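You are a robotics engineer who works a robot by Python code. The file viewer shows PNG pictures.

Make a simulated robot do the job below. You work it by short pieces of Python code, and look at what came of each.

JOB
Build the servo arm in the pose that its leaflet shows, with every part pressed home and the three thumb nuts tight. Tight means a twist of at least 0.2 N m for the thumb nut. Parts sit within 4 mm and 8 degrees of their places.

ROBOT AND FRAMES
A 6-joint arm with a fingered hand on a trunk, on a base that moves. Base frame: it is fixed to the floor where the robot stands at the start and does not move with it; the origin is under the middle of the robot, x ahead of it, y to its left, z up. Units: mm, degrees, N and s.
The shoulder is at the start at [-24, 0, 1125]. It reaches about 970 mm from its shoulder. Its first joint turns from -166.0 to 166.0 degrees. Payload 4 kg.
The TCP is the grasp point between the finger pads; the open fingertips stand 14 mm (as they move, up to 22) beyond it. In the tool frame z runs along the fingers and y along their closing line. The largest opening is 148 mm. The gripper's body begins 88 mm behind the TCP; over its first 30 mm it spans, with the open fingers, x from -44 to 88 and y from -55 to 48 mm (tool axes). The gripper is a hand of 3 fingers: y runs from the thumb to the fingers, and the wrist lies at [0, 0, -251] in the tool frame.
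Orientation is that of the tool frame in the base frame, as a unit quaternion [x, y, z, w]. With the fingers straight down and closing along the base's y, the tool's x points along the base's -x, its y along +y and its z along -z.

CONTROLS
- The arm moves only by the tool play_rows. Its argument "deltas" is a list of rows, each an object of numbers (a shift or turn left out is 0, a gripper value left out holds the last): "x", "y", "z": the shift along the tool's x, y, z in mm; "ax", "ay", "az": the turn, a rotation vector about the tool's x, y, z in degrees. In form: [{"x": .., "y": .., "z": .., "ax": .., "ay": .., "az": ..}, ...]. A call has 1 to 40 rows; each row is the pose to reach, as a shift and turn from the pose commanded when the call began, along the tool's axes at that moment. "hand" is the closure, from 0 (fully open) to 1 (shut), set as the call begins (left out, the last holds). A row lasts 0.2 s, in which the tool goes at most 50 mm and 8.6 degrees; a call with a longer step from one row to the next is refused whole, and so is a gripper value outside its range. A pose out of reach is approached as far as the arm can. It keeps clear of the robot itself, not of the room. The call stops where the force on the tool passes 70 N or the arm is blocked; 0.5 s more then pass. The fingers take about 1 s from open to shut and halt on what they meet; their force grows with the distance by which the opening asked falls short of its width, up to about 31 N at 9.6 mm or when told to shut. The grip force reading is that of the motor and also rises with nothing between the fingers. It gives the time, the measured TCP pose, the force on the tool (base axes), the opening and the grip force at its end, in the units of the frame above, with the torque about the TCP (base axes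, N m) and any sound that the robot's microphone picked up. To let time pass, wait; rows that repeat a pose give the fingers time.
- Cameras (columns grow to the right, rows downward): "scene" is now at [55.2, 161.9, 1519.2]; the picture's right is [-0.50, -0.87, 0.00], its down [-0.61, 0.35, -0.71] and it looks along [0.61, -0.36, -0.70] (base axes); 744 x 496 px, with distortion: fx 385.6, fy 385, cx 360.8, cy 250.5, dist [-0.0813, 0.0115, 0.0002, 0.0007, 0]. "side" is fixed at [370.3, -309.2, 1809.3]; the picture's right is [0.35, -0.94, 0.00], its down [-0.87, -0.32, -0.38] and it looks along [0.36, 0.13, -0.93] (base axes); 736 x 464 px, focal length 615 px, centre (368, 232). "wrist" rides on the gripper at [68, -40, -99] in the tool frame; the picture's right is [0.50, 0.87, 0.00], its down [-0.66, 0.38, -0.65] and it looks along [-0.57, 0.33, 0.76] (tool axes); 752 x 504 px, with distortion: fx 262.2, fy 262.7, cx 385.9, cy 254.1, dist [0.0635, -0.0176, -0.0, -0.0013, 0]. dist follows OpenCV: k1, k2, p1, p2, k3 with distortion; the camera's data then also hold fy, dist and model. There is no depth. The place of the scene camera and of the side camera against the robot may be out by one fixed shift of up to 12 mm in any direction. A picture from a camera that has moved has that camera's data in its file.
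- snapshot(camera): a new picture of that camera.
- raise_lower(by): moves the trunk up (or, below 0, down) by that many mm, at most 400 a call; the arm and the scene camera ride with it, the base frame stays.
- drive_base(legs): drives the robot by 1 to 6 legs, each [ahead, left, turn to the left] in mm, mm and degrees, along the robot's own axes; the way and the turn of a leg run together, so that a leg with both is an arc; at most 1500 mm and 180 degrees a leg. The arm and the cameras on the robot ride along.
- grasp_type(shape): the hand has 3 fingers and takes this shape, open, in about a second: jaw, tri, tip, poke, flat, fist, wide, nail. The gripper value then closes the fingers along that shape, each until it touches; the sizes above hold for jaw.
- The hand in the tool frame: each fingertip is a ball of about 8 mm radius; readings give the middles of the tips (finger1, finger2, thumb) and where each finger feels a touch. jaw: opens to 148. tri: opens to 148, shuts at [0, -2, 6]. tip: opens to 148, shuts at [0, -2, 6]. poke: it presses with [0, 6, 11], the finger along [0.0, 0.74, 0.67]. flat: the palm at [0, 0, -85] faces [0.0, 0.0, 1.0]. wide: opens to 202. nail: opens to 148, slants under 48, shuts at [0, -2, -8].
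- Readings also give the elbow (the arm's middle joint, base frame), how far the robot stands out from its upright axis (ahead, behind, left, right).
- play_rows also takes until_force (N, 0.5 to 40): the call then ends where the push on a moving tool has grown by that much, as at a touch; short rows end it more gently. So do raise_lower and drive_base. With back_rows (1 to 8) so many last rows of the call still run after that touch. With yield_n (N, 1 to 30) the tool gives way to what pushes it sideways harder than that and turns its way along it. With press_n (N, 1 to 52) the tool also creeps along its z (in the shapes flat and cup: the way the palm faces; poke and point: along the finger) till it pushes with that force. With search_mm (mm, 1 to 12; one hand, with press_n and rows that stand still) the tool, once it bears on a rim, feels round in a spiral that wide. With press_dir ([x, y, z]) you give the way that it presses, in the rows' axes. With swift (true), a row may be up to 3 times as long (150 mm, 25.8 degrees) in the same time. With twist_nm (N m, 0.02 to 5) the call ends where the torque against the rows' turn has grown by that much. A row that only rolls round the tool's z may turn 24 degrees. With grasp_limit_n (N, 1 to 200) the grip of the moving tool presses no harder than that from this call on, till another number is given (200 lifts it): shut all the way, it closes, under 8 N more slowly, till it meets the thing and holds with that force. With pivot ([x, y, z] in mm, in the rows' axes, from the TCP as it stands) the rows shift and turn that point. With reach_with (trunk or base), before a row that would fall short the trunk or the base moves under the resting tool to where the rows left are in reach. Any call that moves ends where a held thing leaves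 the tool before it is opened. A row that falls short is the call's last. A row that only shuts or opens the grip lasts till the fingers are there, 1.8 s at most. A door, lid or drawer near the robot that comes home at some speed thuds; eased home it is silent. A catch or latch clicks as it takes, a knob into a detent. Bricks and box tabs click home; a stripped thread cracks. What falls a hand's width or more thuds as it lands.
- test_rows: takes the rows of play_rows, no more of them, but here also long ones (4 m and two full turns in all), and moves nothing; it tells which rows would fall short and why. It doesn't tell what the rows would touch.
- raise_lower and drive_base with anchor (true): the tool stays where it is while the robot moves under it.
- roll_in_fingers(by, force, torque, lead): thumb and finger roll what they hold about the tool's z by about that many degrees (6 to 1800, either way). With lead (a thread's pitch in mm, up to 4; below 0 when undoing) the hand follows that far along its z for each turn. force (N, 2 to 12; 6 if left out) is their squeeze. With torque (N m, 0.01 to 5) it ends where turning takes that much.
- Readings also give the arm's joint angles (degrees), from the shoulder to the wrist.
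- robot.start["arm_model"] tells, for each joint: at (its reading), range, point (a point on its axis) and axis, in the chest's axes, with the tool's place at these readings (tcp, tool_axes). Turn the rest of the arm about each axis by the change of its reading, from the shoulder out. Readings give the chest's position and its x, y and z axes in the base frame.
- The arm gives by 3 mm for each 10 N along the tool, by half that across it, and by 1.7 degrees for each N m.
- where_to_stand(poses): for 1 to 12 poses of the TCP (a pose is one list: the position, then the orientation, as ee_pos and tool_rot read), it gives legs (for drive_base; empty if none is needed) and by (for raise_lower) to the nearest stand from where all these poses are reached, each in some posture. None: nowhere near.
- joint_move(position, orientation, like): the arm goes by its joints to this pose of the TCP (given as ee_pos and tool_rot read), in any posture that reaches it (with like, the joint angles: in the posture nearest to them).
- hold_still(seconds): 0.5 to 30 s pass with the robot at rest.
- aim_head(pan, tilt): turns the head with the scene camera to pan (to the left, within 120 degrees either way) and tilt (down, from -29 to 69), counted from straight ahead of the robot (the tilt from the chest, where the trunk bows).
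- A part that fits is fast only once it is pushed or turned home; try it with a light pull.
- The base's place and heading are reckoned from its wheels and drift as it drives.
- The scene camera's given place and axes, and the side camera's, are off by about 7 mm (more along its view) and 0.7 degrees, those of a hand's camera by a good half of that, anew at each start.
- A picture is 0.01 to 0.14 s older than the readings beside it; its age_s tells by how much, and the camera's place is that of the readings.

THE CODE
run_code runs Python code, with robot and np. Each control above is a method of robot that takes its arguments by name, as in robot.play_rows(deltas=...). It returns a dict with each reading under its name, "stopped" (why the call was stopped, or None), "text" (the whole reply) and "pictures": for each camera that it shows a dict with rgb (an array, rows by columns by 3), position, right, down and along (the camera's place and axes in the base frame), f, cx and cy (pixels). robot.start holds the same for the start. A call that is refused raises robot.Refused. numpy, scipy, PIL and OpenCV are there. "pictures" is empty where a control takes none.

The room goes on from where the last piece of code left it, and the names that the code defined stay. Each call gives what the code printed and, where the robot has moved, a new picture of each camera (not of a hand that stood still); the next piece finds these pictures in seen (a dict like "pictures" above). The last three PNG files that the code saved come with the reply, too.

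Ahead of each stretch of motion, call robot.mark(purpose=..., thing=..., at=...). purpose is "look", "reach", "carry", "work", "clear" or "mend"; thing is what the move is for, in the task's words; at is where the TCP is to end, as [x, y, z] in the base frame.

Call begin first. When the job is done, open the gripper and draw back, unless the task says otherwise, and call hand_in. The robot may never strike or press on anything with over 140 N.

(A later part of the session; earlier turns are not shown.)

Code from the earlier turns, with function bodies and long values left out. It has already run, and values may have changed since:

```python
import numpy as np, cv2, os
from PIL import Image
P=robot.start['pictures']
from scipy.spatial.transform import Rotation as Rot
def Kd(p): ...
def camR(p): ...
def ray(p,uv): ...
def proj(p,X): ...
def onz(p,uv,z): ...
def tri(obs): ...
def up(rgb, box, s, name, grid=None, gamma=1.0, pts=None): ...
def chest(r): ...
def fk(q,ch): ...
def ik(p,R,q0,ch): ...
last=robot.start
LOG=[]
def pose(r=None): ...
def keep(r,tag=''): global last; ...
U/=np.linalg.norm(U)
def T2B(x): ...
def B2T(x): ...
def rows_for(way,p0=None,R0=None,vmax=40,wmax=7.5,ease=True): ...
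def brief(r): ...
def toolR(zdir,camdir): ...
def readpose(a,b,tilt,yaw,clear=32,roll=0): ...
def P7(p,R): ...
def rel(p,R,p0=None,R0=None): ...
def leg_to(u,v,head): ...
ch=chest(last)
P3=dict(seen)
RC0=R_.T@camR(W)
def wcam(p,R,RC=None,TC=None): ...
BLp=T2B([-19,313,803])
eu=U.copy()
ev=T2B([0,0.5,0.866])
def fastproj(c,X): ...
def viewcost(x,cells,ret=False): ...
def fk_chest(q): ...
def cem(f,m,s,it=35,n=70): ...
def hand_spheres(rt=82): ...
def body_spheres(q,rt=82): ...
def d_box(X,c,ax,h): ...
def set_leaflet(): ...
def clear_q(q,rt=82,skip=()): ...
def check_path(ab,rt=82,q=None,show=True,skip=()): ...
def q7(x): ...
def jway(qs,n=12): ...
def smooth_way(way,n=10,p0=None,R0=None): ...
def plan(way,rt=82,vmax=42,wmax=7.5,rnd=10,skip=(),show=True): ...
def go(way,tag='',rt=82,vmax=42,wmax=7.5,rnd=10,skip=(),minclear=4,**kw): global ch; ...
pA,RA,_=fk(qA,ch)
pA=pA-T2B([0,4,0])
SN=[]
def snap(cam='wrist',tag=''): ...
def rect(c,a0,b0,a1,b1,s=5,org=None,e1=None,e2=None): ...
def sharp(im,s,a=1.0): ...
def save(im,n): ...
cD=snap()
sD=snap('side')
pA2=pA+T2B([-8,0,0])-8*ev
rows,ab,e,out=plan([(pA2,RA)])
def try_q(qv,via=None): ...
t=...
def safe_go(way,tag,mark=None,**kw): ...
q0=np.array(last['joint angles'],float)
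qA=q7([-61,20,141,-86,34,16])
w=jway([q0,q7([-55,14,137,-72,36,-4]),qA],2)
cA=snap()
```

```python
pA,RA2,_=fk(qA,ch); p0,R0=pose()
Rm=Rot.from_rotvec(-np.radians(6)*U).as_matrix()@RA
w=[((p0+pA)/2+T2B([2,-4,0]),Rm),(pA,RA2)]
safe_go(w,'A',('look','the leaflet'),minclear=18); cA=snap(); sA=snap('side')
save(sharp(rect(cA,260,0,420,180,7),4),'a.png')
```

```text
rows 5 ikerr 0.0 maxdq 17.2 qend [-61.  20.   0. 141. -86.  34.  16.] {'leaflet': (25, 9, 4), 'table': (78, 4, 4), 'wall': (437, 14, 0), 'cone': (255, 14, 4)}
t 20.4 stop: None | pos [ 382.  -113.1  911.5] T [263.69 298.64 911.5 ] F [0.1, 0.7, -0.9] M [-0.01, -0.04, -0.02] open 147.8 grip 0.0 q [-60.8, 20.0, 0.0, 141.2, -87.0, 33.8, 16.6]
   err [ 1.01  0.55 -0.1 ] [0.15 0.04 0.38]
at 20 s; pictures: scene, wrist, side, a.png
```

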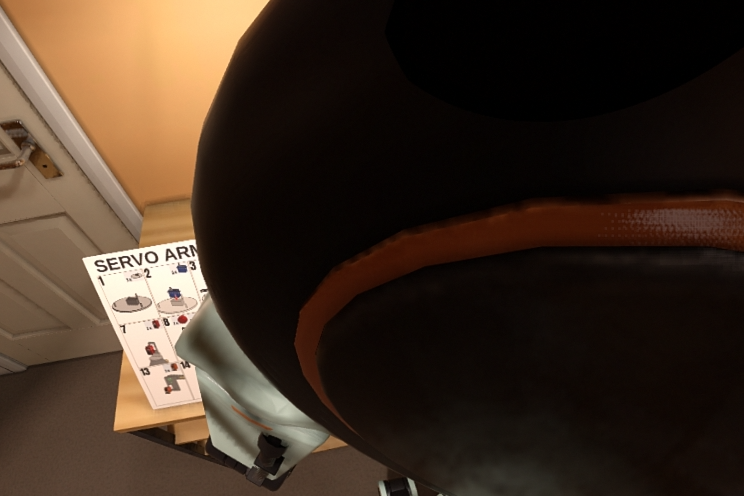

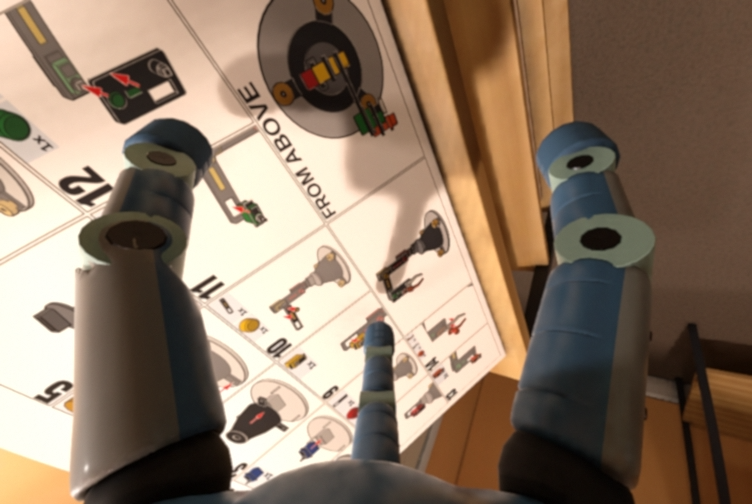

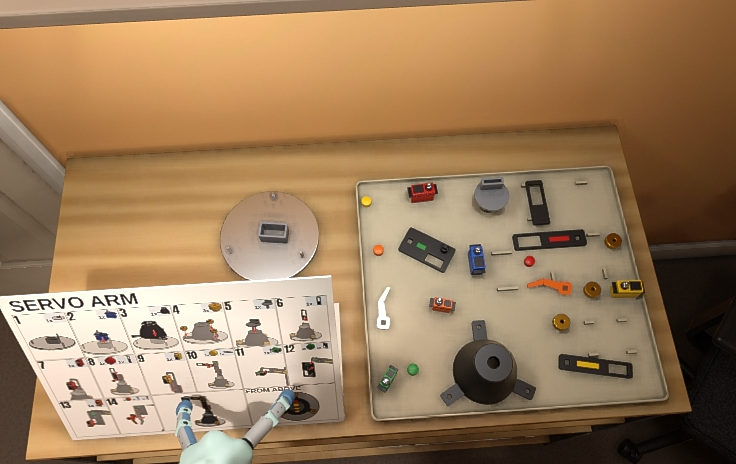

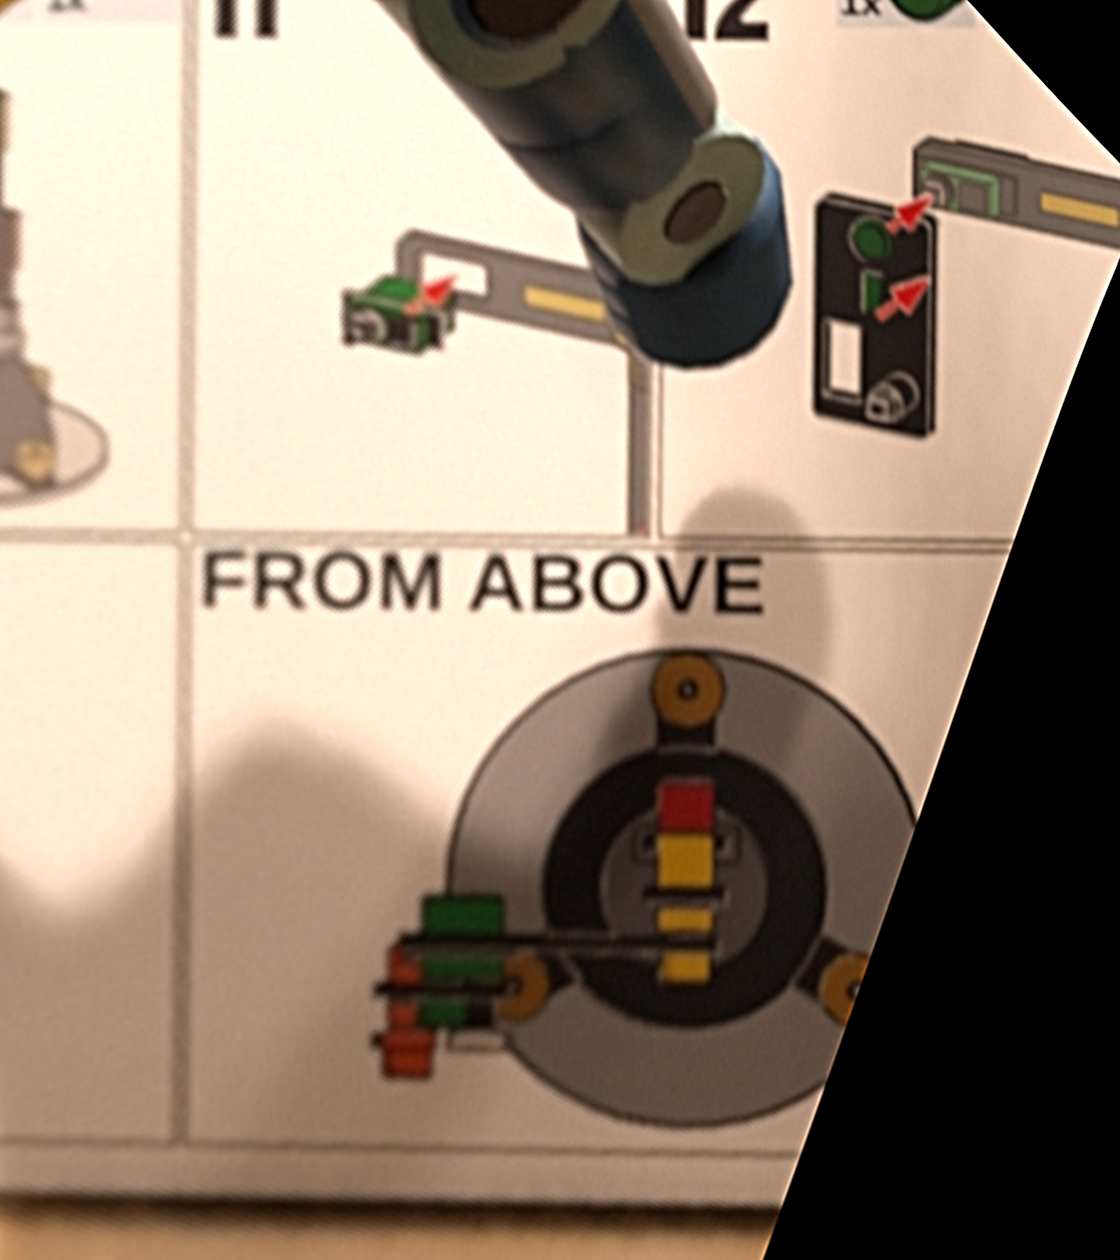

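```python
pB=pA+T2B([-146,-2,3])
safe_go([(pB,RA2)],'B',('look','the leaflet'),minclear=18); cB=snap(); sB=snap('side')
save(sharp(rect(cB,130,0,280,180,7),4),'a.png')
pC=pA+T2B([-290,-2,3])
safe_go([(pC,RA2)],'C',('look','the leaflet'),minclear=18); cC=snap(); sC=snap('side')
save(sharp(rect(cC,0,0,145,180,7),4),'b.png')
```

```text
rows 5 ikerr 0.0 maxdq 6.9 qend [-71.  31.   0. 117. -62.  42.  -2.] {'leaflet': (26, 9, 0), 'table': (78, 4, 0), 'wall': (488, 14, 0), 'cone': (275, 14, 0)}
t 21.7 stop: None | pos [318.   20.1 914.5] T [115.92 296.8  914.5 ] F [-0.3, 0.5, -0.2] M [-0.02, -0.03, 0.0] open 147.8 grip 0.1 q [-71.5, 31.6, 0.0, 116.5, -62.1, 42.1, -1.8]
   err [-0.75  0.71 -0.1 ] [ 0.09 -0.03 -0.17]
rows 5 ikerr 0.0 maxdq 8.2 qend [-77.  46.   0.  86. -48.  54. -17.] {'leaflet': (28, 9, 1), 'table': (81, 4, 0), 'wall': (490, 14, 0), 'cone': (393, 26, 4)}
t 23.1 stop: None | pos [257.8 149.4 914.2] T [-26.7  296.76 914.2 ] F [0.4, 0.5, 0.0] M [0.02, 0.0, 0.0] open 147.8 grip 0.0 q [-76.8, 46.6, 0.0, 86.0, -48.2, 53.8, -16.4]
   err [ 0.62  0.68 -0.4 ] [-0.01 -0.09 -0.2 ]
at 23 s; pictures: scene, wrist, side, a.png, b.png
```

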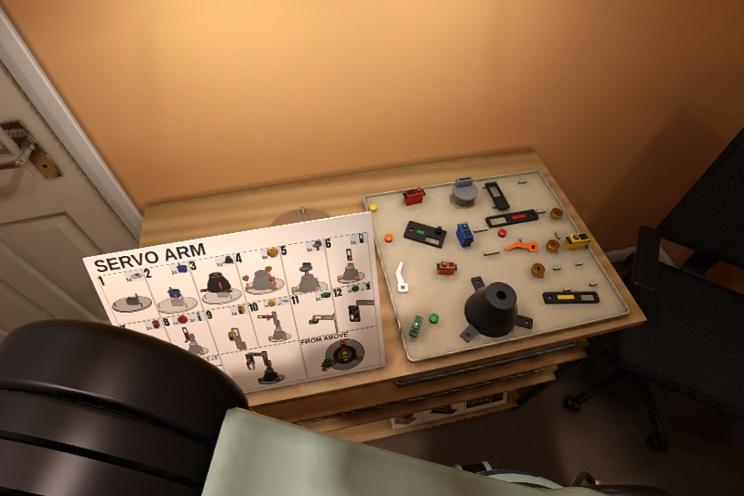

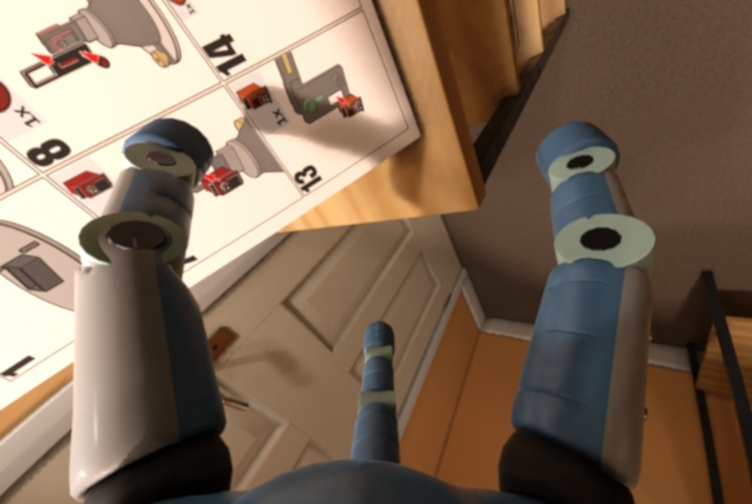

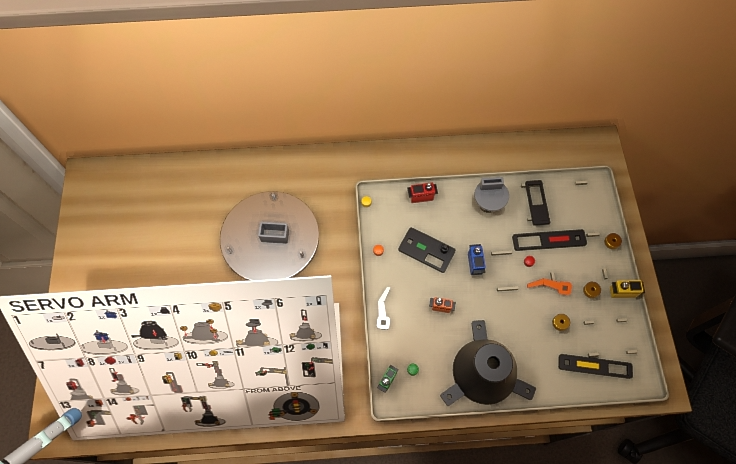

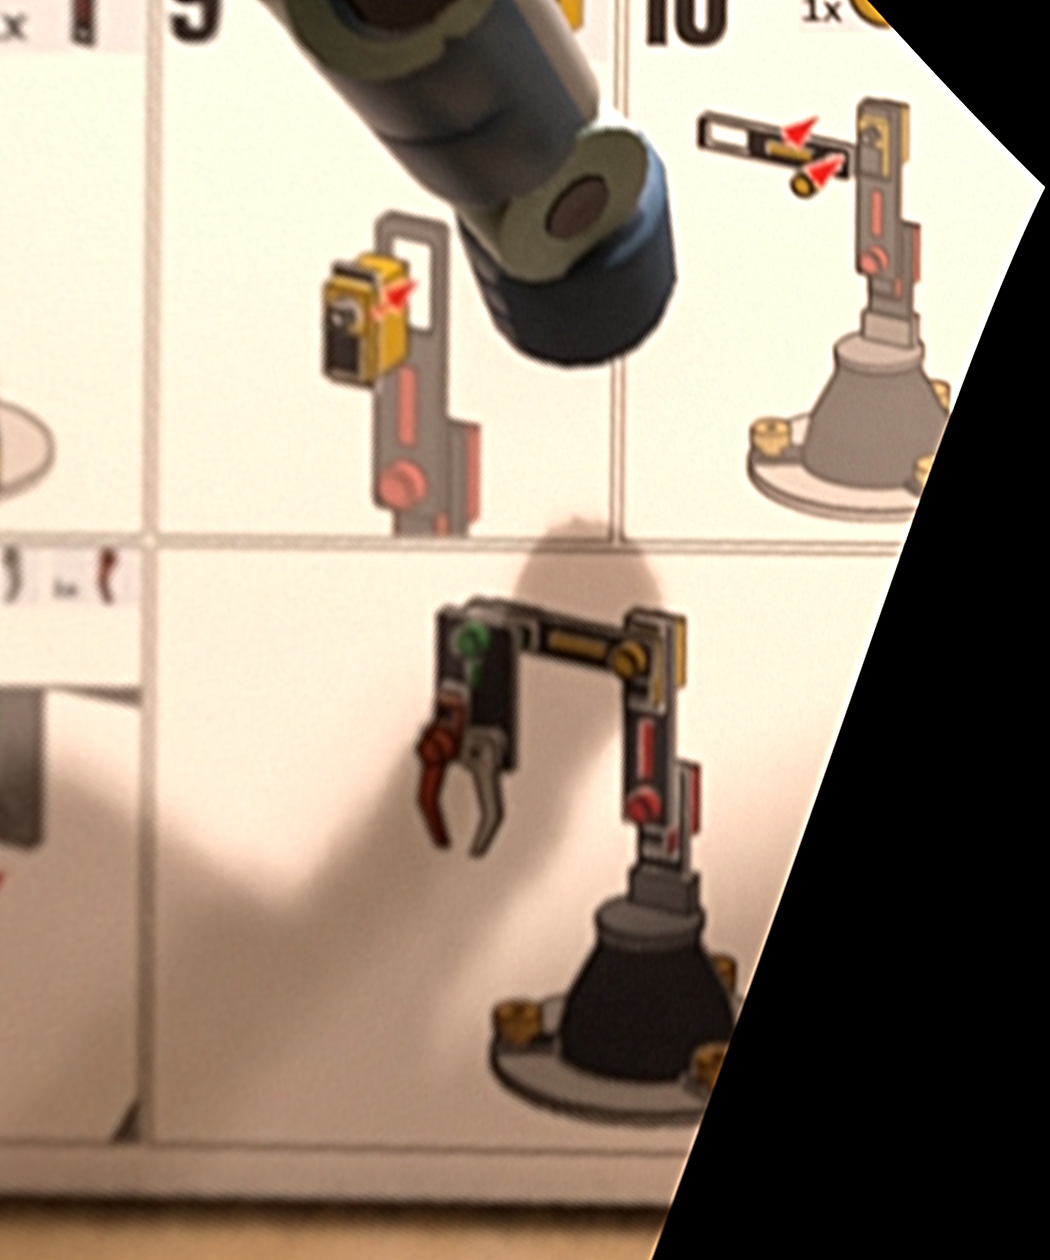

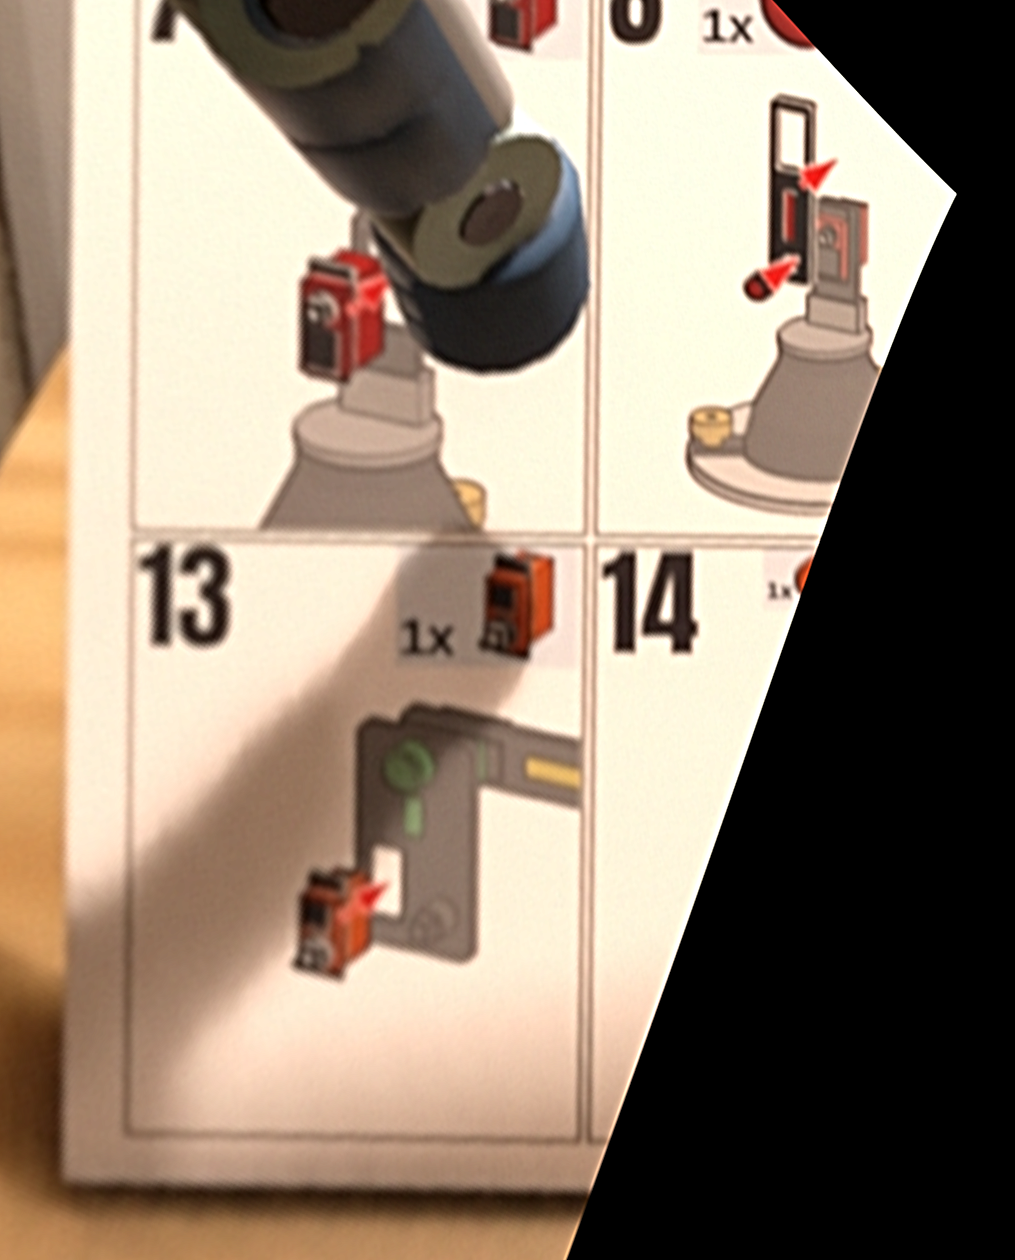

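```python
save(sharp(rect(cB,70,0,150,100,10),6),'a.png')
save(np.vstack([sharp(rect(cA,0,170,290,270,5),4),sharp(rect(cD,0,170,290,270,5),4)]),'b.png')
im=up(sD['rgb'],(120,310,290,464),7,'c.png',grid=20)
```

```text
at 23 s; pictures: a.png, b.png, c.png
```

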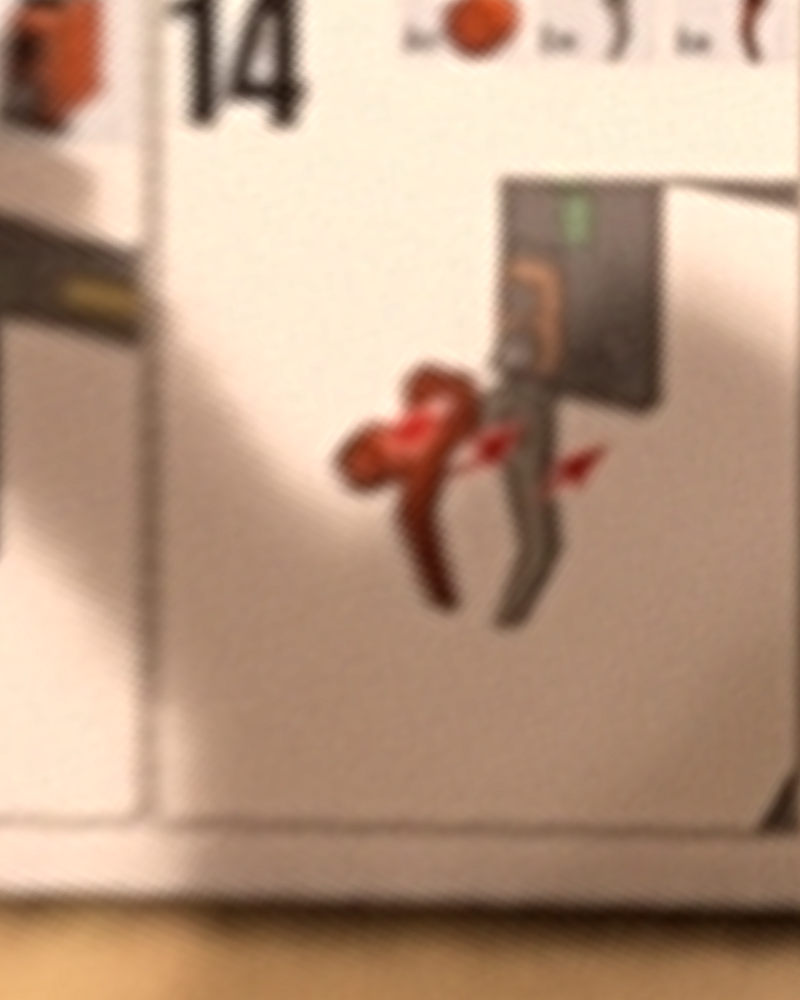

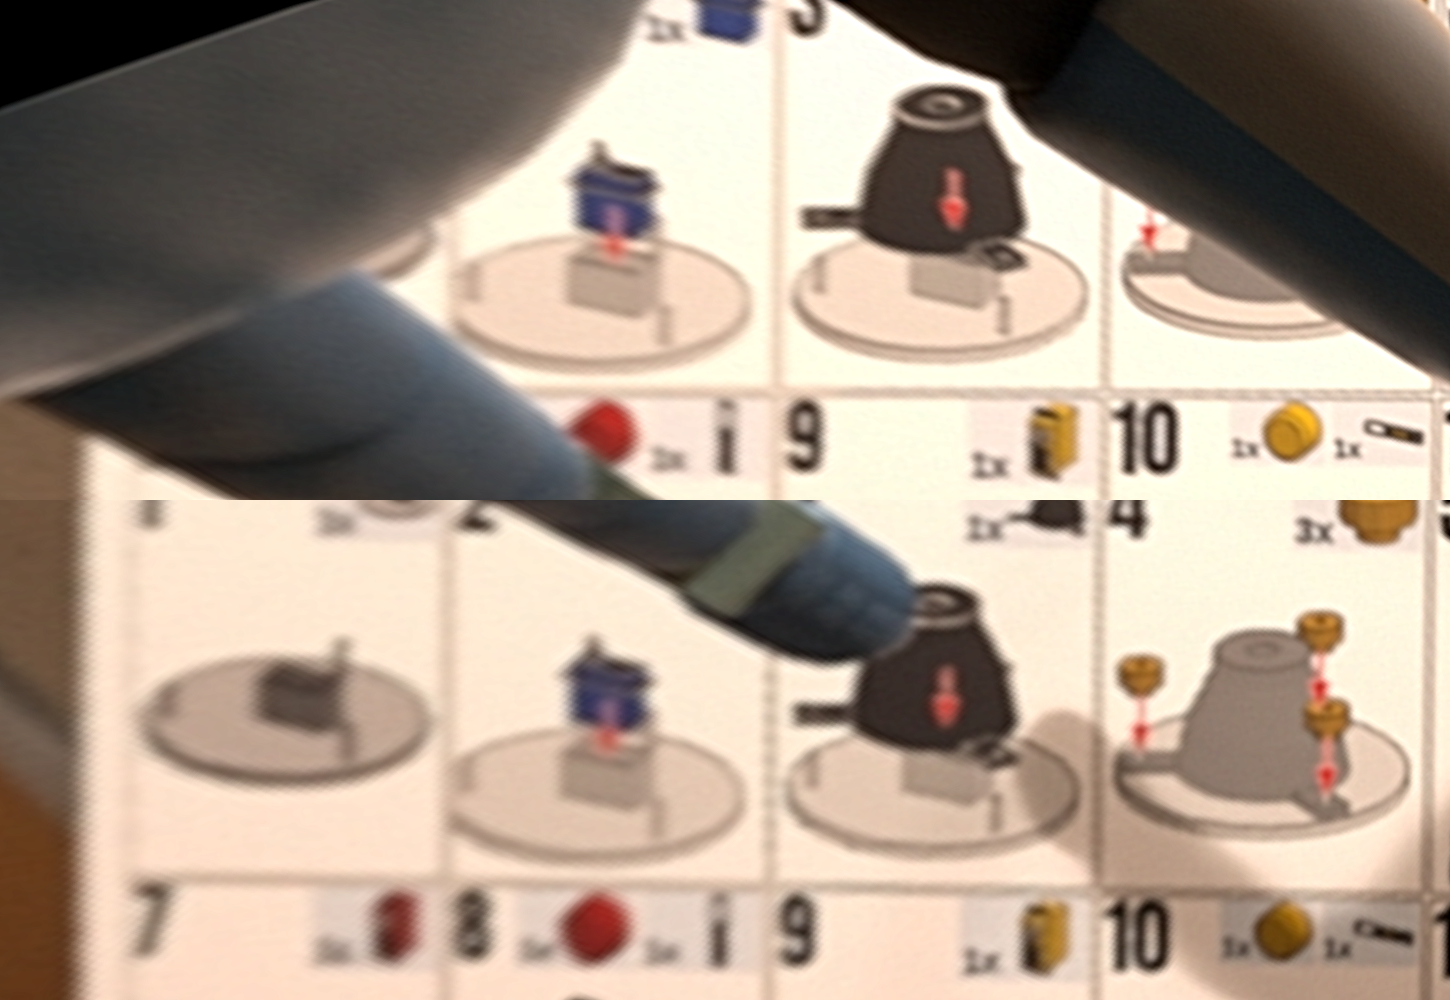

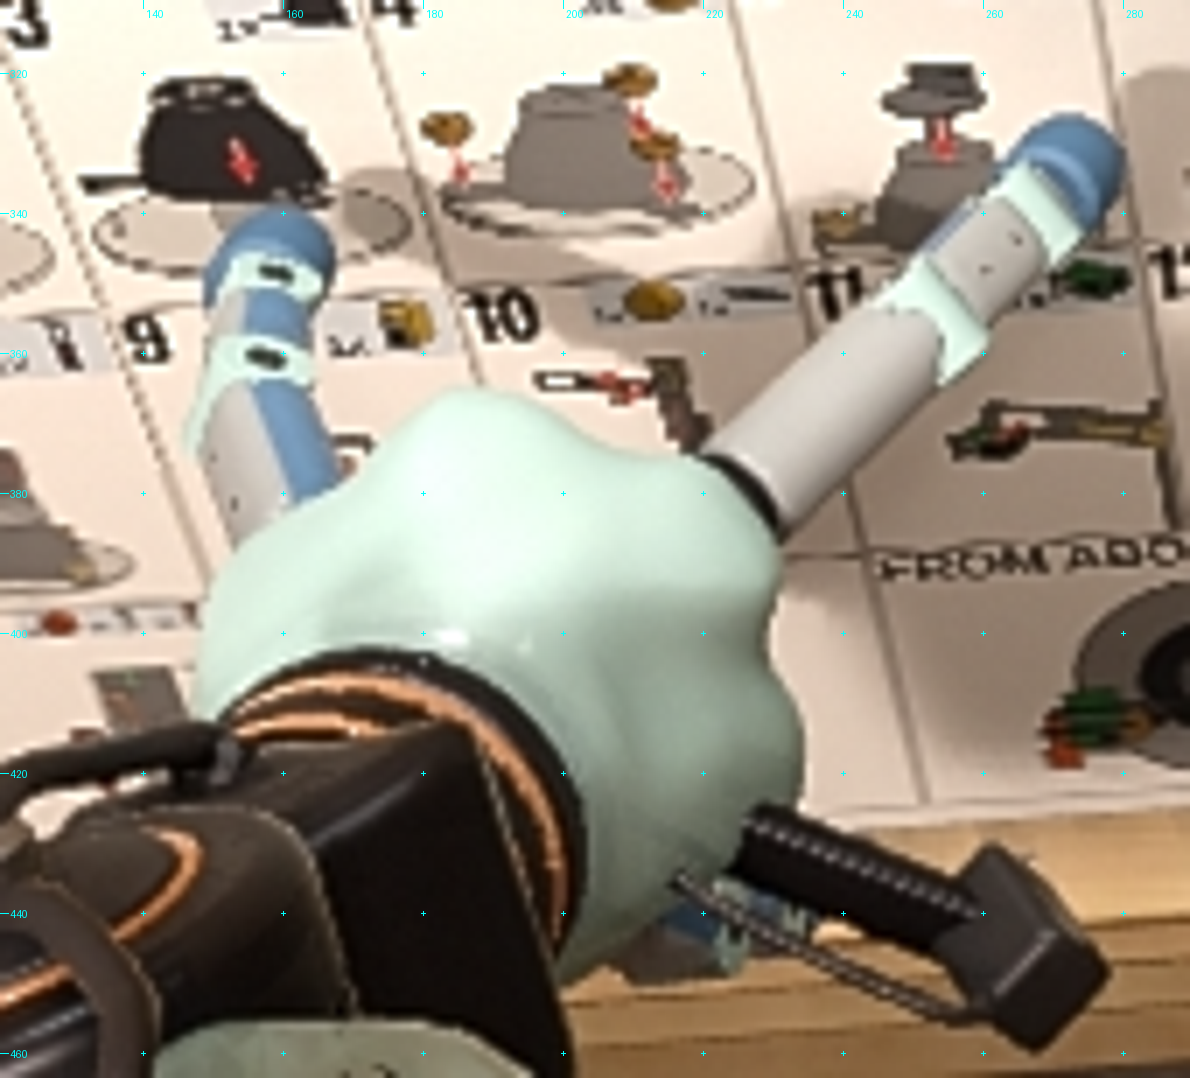

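```python
for c in SN:
    if c['cam']=='wrist':
        print(c['tag'],c['R'].T@(c['position']-c['p']),np.degrees(Rot.from_matrix((c['R'].T@camR(c))@RC0.T).as_rotvec()))
for r in LOG:
    if 'joint angles' in r:
        p,R,_=fk(r['joint angles'],chest(r)); p1,R1_=pose(r)
        print(r['tag'],B2T(p-p1),np.degrees(Rot.from_matrix(R@R1_.T).as_rotvec()), r['chest position'], r['robot x, y, heading'])
r=robot.snapshot(camera='wrist'); print(r['text']); print(r.keys())
print(repr(r['pictures']['wrist']['right'].tolist()), r['pictures']['wrist']['position'].tolist(), r.get('tool_rot'))
```

```text
D [ 66.98 -40.08 -99.  ] [0.08 0.06 0.21]
A [ 67.41 -41.23 -99.49] [-0.01  0.1   0.09]
B [ 68.14 -39.98 -99.19] [0.03 0.25 0.1 ]
C [ 68.75 -40.47 -98.1 ] [-0.08  0.13  0.06]
start [-0.29  0.6   1.32] [-0.01 -0.13 -0.02] [-53.6, -0.1, 1129.1] [2.8, -2.4, -0.1]
drive [-0.13 -0.3   0.22] [-0.01 -0.02  0.04] [124.4, -310.7, 1129.2] [176.3, -293.9, 16.9]
head [-0.13 -0.3   0.22] [-0.01 -0.02  0.04] [124.4, -310.7, 1129.2] [176.3, -293.9, 16.9]
drive2 [-0.53  0.06 -0.11] [-0.11 -0.04 -0.04] [162.7, -391.9, 1129.7] [212.1, -370.9, 21.5]
drive3 [-1.16 -0.48 -0.36] [-0.1  -0.03 -0.02] [189.9, -462.9, 1129.2] [240.8, -440.6, 21.6]
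D [-0.06  0.1   0.43] [ 0.   -0.16 -0.11] [190.0, -462.9, 1129.2] [240.9, -440.9, 21.6]
A [-0.81  0.02 -0.35] [ 0.04 -0.05 -0.07] [189.9, -463.0, 1129.2] [240.9, -440.9, 21.6]
B [-0.5   0.23 -0.02] [-0.01 -0.04 -0.15] [190.0, -462.9, 1129.2] [240.9, -440.9, 21.6]
C [-0.77  0.18 -0.55] [ 0.04 -0.   -0.02] [189.9, -462.8, 1129.2] [240.9, -440.9, 21.6]
taken
dict_keys(['stopped', 'text', 'taken', 'pictures'])
[-0.8759, 0.0873, -0.4745] [209.4, 59.1, 988.3] None
at 23 s; pictures: none, as the robot has not moved
```

```python
def Rdown(az):
    """tool straight down, tool x at azimuth az (deg, CCW from +u in the table frame)"""
    x=T2B([np.cos(np.radians(az)),np.sin(np.radians(az)),0]); z=np.array([0,0,-1.]); return np.array([x,np.cross(z,x),z]).T
p0,R0=pose(); print(B2T(R0[:,0]))
def tilt(R,axisT,deg): return Rot.from_rotvec(np.radians(deg)*T2B(axisT)).as_matrix()@R
way=[(T2B([10,340,1090]),tilt(Rdown(-15),[1,0,0],16)),(T2B([130,440,1150]),tilt(Rdown(25),[1,0,0],8)),(T2B([270,600,1135]),tilt(Rdown(70),[1,0,0],4)),(T2B([292,630,1000]),Rdown(83))]
rows,ab,e,out=plan(way,vmax=45)
print(robot.test_rows(deltas=rows)['text'])
```

```text
[ 0.55 -0.76 -0.36]
rows 22 ikerr 131.3 maxdq 12.6 qend [ -29.   28.    0.  105.  -66.   19. -172.] {'leaflet': (9, 9, 16), 'table': (94, 4, 0), 'wall': (172, 4, 21), 'cone': (289, 8, 21)}
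would fall short: row 14, 15, 16, 17, 18, 19, 20, 21, 22 (row 14: joint 6 at its end (1 is at the shoulder); short by 12.0 mm and 3.0 degrees; another posture of the arm reaches the last pose; with reach_with the robot looks for a place from which the rows are in reach)
fingertips at the last pose, as now bent (base frame): [[775.0, -14.0, 995.0], [640.0, -59.0, 995.0], [669.0, 80.0, 995.0]]
at 23 s; pictures: scene, wrist, side
```

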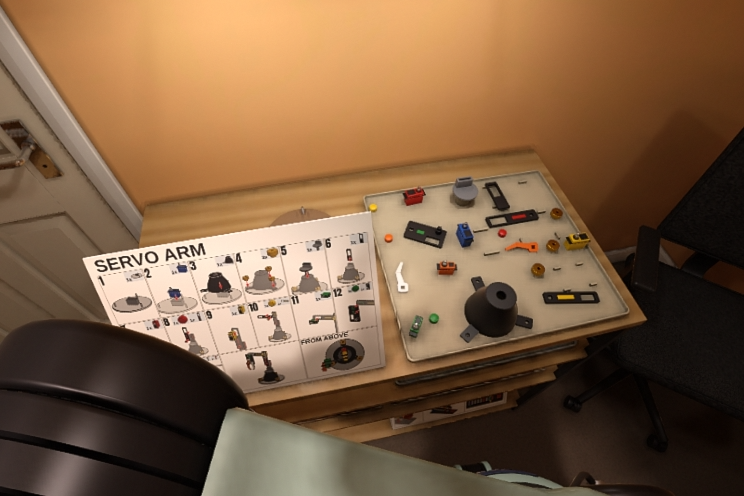

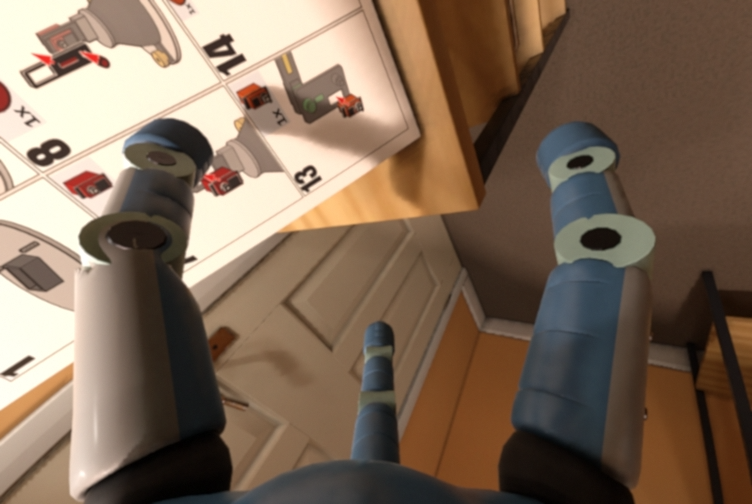

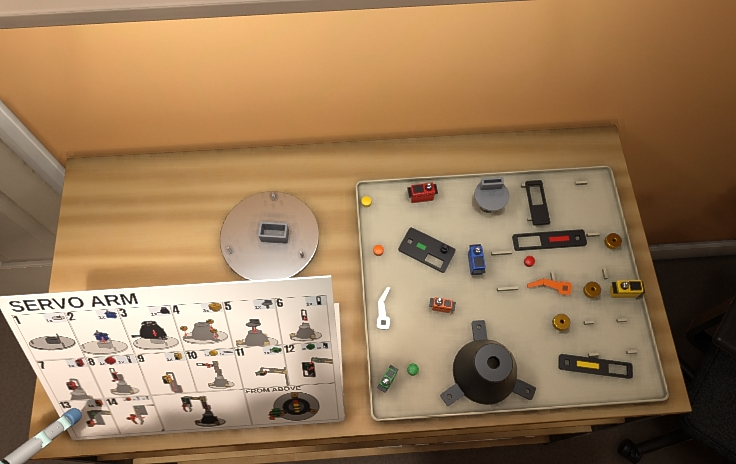

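```python
way=[(T2B([5,335,1095]),tilt(Rdown(295),[1,0,0],16)),(T2B([130,440,1160]),tilt(Rdown(285),[1,0,0],8)),(T2B([275,615,1150]),tilt(Rdown(270),[1,0,0],4)),(T2B([298,632,975]),Rdown(263))]
safe_go(way,'plate1',('reach','the base plate'),vmax=45,minclear=18)
c1=snap(); s1=snap('side')
up(c1['rgb'],(180,40,580,340),3.5,'a.png',grid=20)
```

```text
rows 18 ikerr 0.0 maxdq 7.5 qend [-22.  46.   0.  59.  -3.  68. -63.] {'leaflet': (42, 14, 0), 'table': (102, 4, 0), 'wall': (118, 8, 17), 'cone': (293, 14, 17)}
t 27.1 stop: None | pos [698.3  -1.3 975.7] T [295.75 632.58 975.7 ] F [0.2, 0.2, 0.1] M [-0.01, -0.02, 0.01] open 147.8 grip 0.0 q [-22.3, 46.5, 0.0, 57.8, -2.9, 68.8, -63.6]
   err [-2.25  0.58  0.7 ] [0.1  0.13 0.11]
at 27 s; pictures: scene, wrist, side, a.png
```

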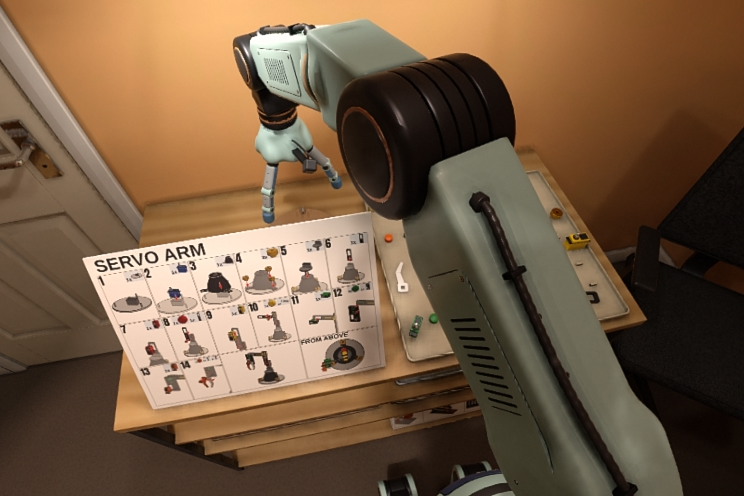

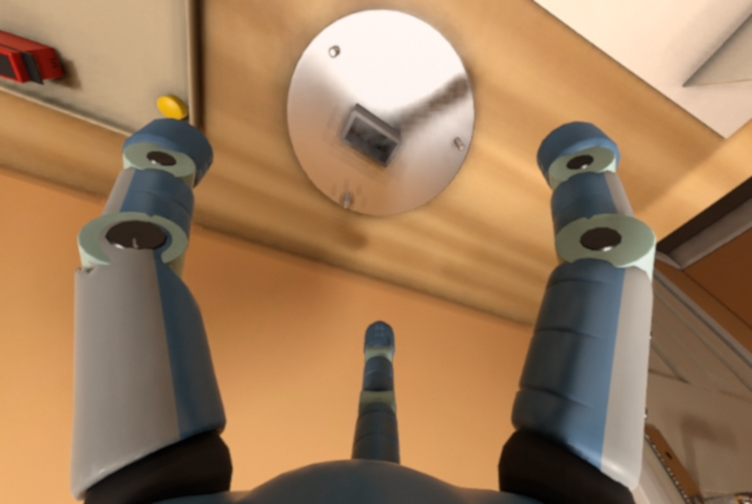

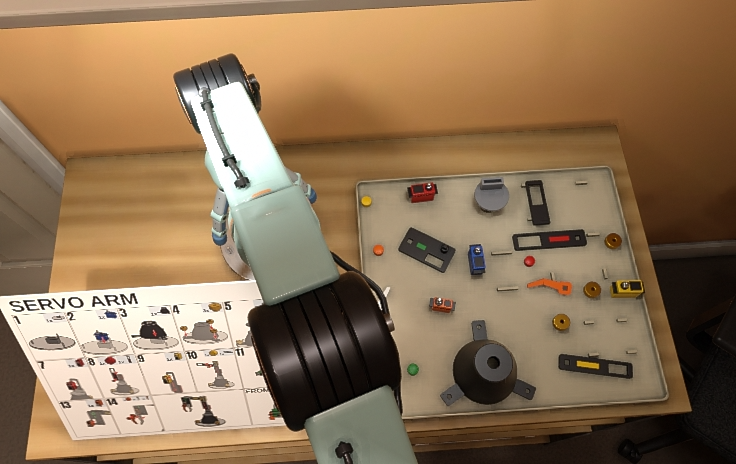

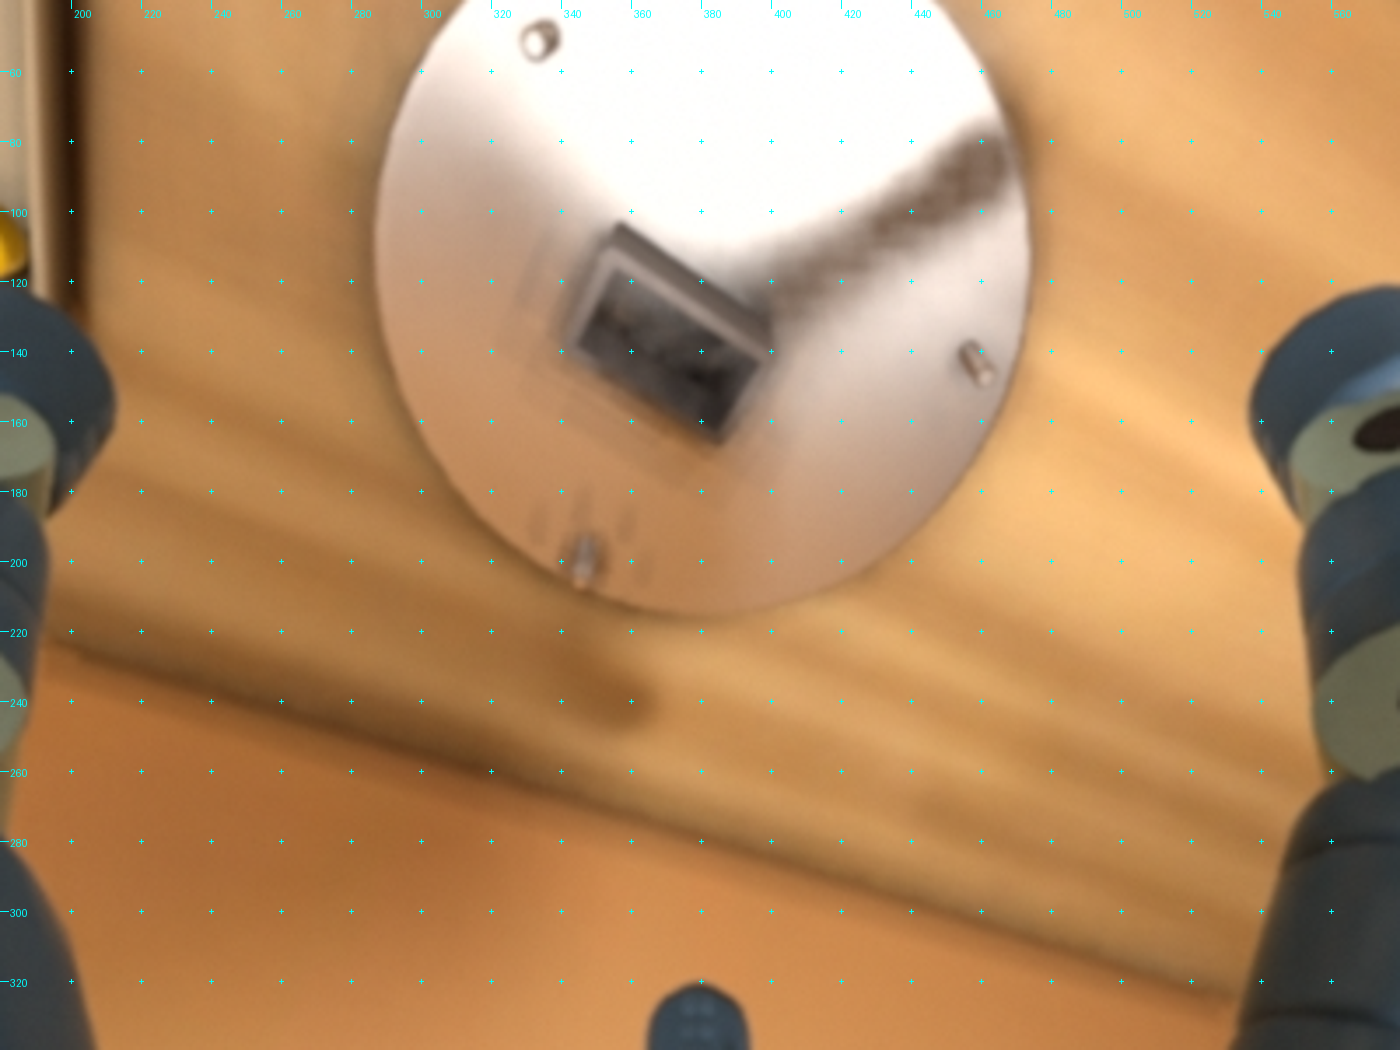

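```python
TCN=np.array([68,-40,-99.2])
# mean nominal rotation of the hand camera
RCN=Rot.from_matrix([c['R'].T@camR(c) for c in SN if c['cam']=='wrist']).mean().as_matrix(); print(RCN.T)
def fuse(c):
    """best tool pose for a wrist picture, from the reading and the camera's own data"""
    Rb=camR(c)@RCN.T; R=Rot.from_matrix([c['R'],Rb,Rb]).mean().as_matrix()
    return (c['p']+c['position']-R@TCN)/2,R
W3=dict(P3['wrist']); W3['p'],W3['R']=pose([r for r in LOG if r['tag']=='drive3'][0]); W3['cam']='wrist'; W3['tag']='W3'
C3=dict(P3['scene']); C3['cam']='scene'; S=dict(P['side']); S['cam']='side'
fm=np.ones((504,752),np.uint8)*255
cv2.fillPoly(fm,[np.array([(115,150),(140,112),(195,112),(220,150),(200,260),(240,480),(350,455),(358,315),(400,315),(408,455),(495,480),(505,420),(540,260),(530,150),(560,115),(605,115),(628,150),(662,240),(655,504),(60,504),(70,240)])],0)
def rmask(c,*a):
    d=dict(c); m=fm if c['cam']=='wrist' else np.ones(c['rgb'].shape[:2],np.uint8)*255
    d['rgb']=m; return rect(d,*a)>250
def hp(im,s1,s2):
    g=np.log(im.astype(np.float32).mean(2)+20); return cv2.GaussianBlur(g,(0,0),s1)-cv2.GaussianBlur(g,(0,0),s2)
LV=[cD,cA,cB,cC,C3,S,W3]; box=(-20,-20,440,320,2.0)
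RI=[hp(rect(c,*box),2.0,9) for c in LV]; RM=[rmask(c,*box) for c in LV]
def ncc(A,B,x,y,h,sr):
    T=A[y-h:y+h+1,x-h:x+h+1]; Ss=B[y-h-sr:y+h+sr+1,x-h-sr:x+h+sr+1]
    if T.shape!=(2*h+1,2*h+1) or Ss.shape!=(2*(h+sr)+1,)*2: return None
    m=cv2.matchTemplate(Ss,T,cv2.TM_CCOEFF_NORMED); j,i=np.unravel_index(m.argmax(),m.shape)
    if not(0<i<2*sr and 0<j<2*sr): return None
    dx=.5*(m[j,i-1]-m[j,i+1])/(m[j,i-1]-2*m[j,i]+m[j,i+1]); dy=.5*(m[j-1,i]-m[j+1,i])/(m[j-1,i]-2*m[j,i]+m[j+1,i])
    return x+i-sr+dx,y+j-sr+dy,m[j,i]
F=cv2.goodFeaturesToTrack(RI[4],140,0.02,22,blockSize=15).reshape(-1,2).astype(int)
TR=[]
def r2X(x,y): return BLp+(box[0]+x/2)*eu+(box[3]-y/2)*ev
for x,y in F:
    a,b=box[0]+x/2,box[3]-y/2
    if not(12<a<405 and 12<b<285): continue
    o=[(4,proj(C3,r2X(x,y)))]
    for k in (0,1,2,3,5,6):
        m=ncc(RI[4],RI[k],x,y,22,34)
        if m and m[2]>0.72:
            xi,yi=int(m[0]),int(m[1])
            if RM[k][yi-24:yi+24,xi-24:xi+24].all():
                X=r2X(m[0],m[1]); mag=np.linalg.svd(np.c_[proj(LV[k],X+eu)-proj(LV[k],X),proj(LV[k],X+ev)-proj(LV[k],X)])[1][1]
                if mag>0.35: o.append((k,proj(LV[k],X)))
    if len(o)>=3: TR.append(o)
print(len(TR),np.bincount([k for o in TR for k,_ in o]))
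up(C3['rgb'],(355,160,640,370),5,'a.png',grid=20); up(W3['rgb'],(220,90,560,380),4,'b.png',grid=20); up(S['rgb'],(345,155,680,430),4.4,'c.png',grid=20)
```

```text
[[ 0.5   0.87  0.  ]
 [-0.66  0.38 -0.65]
 [-0.57  0.33  0.76]]
63 [44 34 33 10 63 27]
at 27 s; pictures: a.png, b.png, c.png
```

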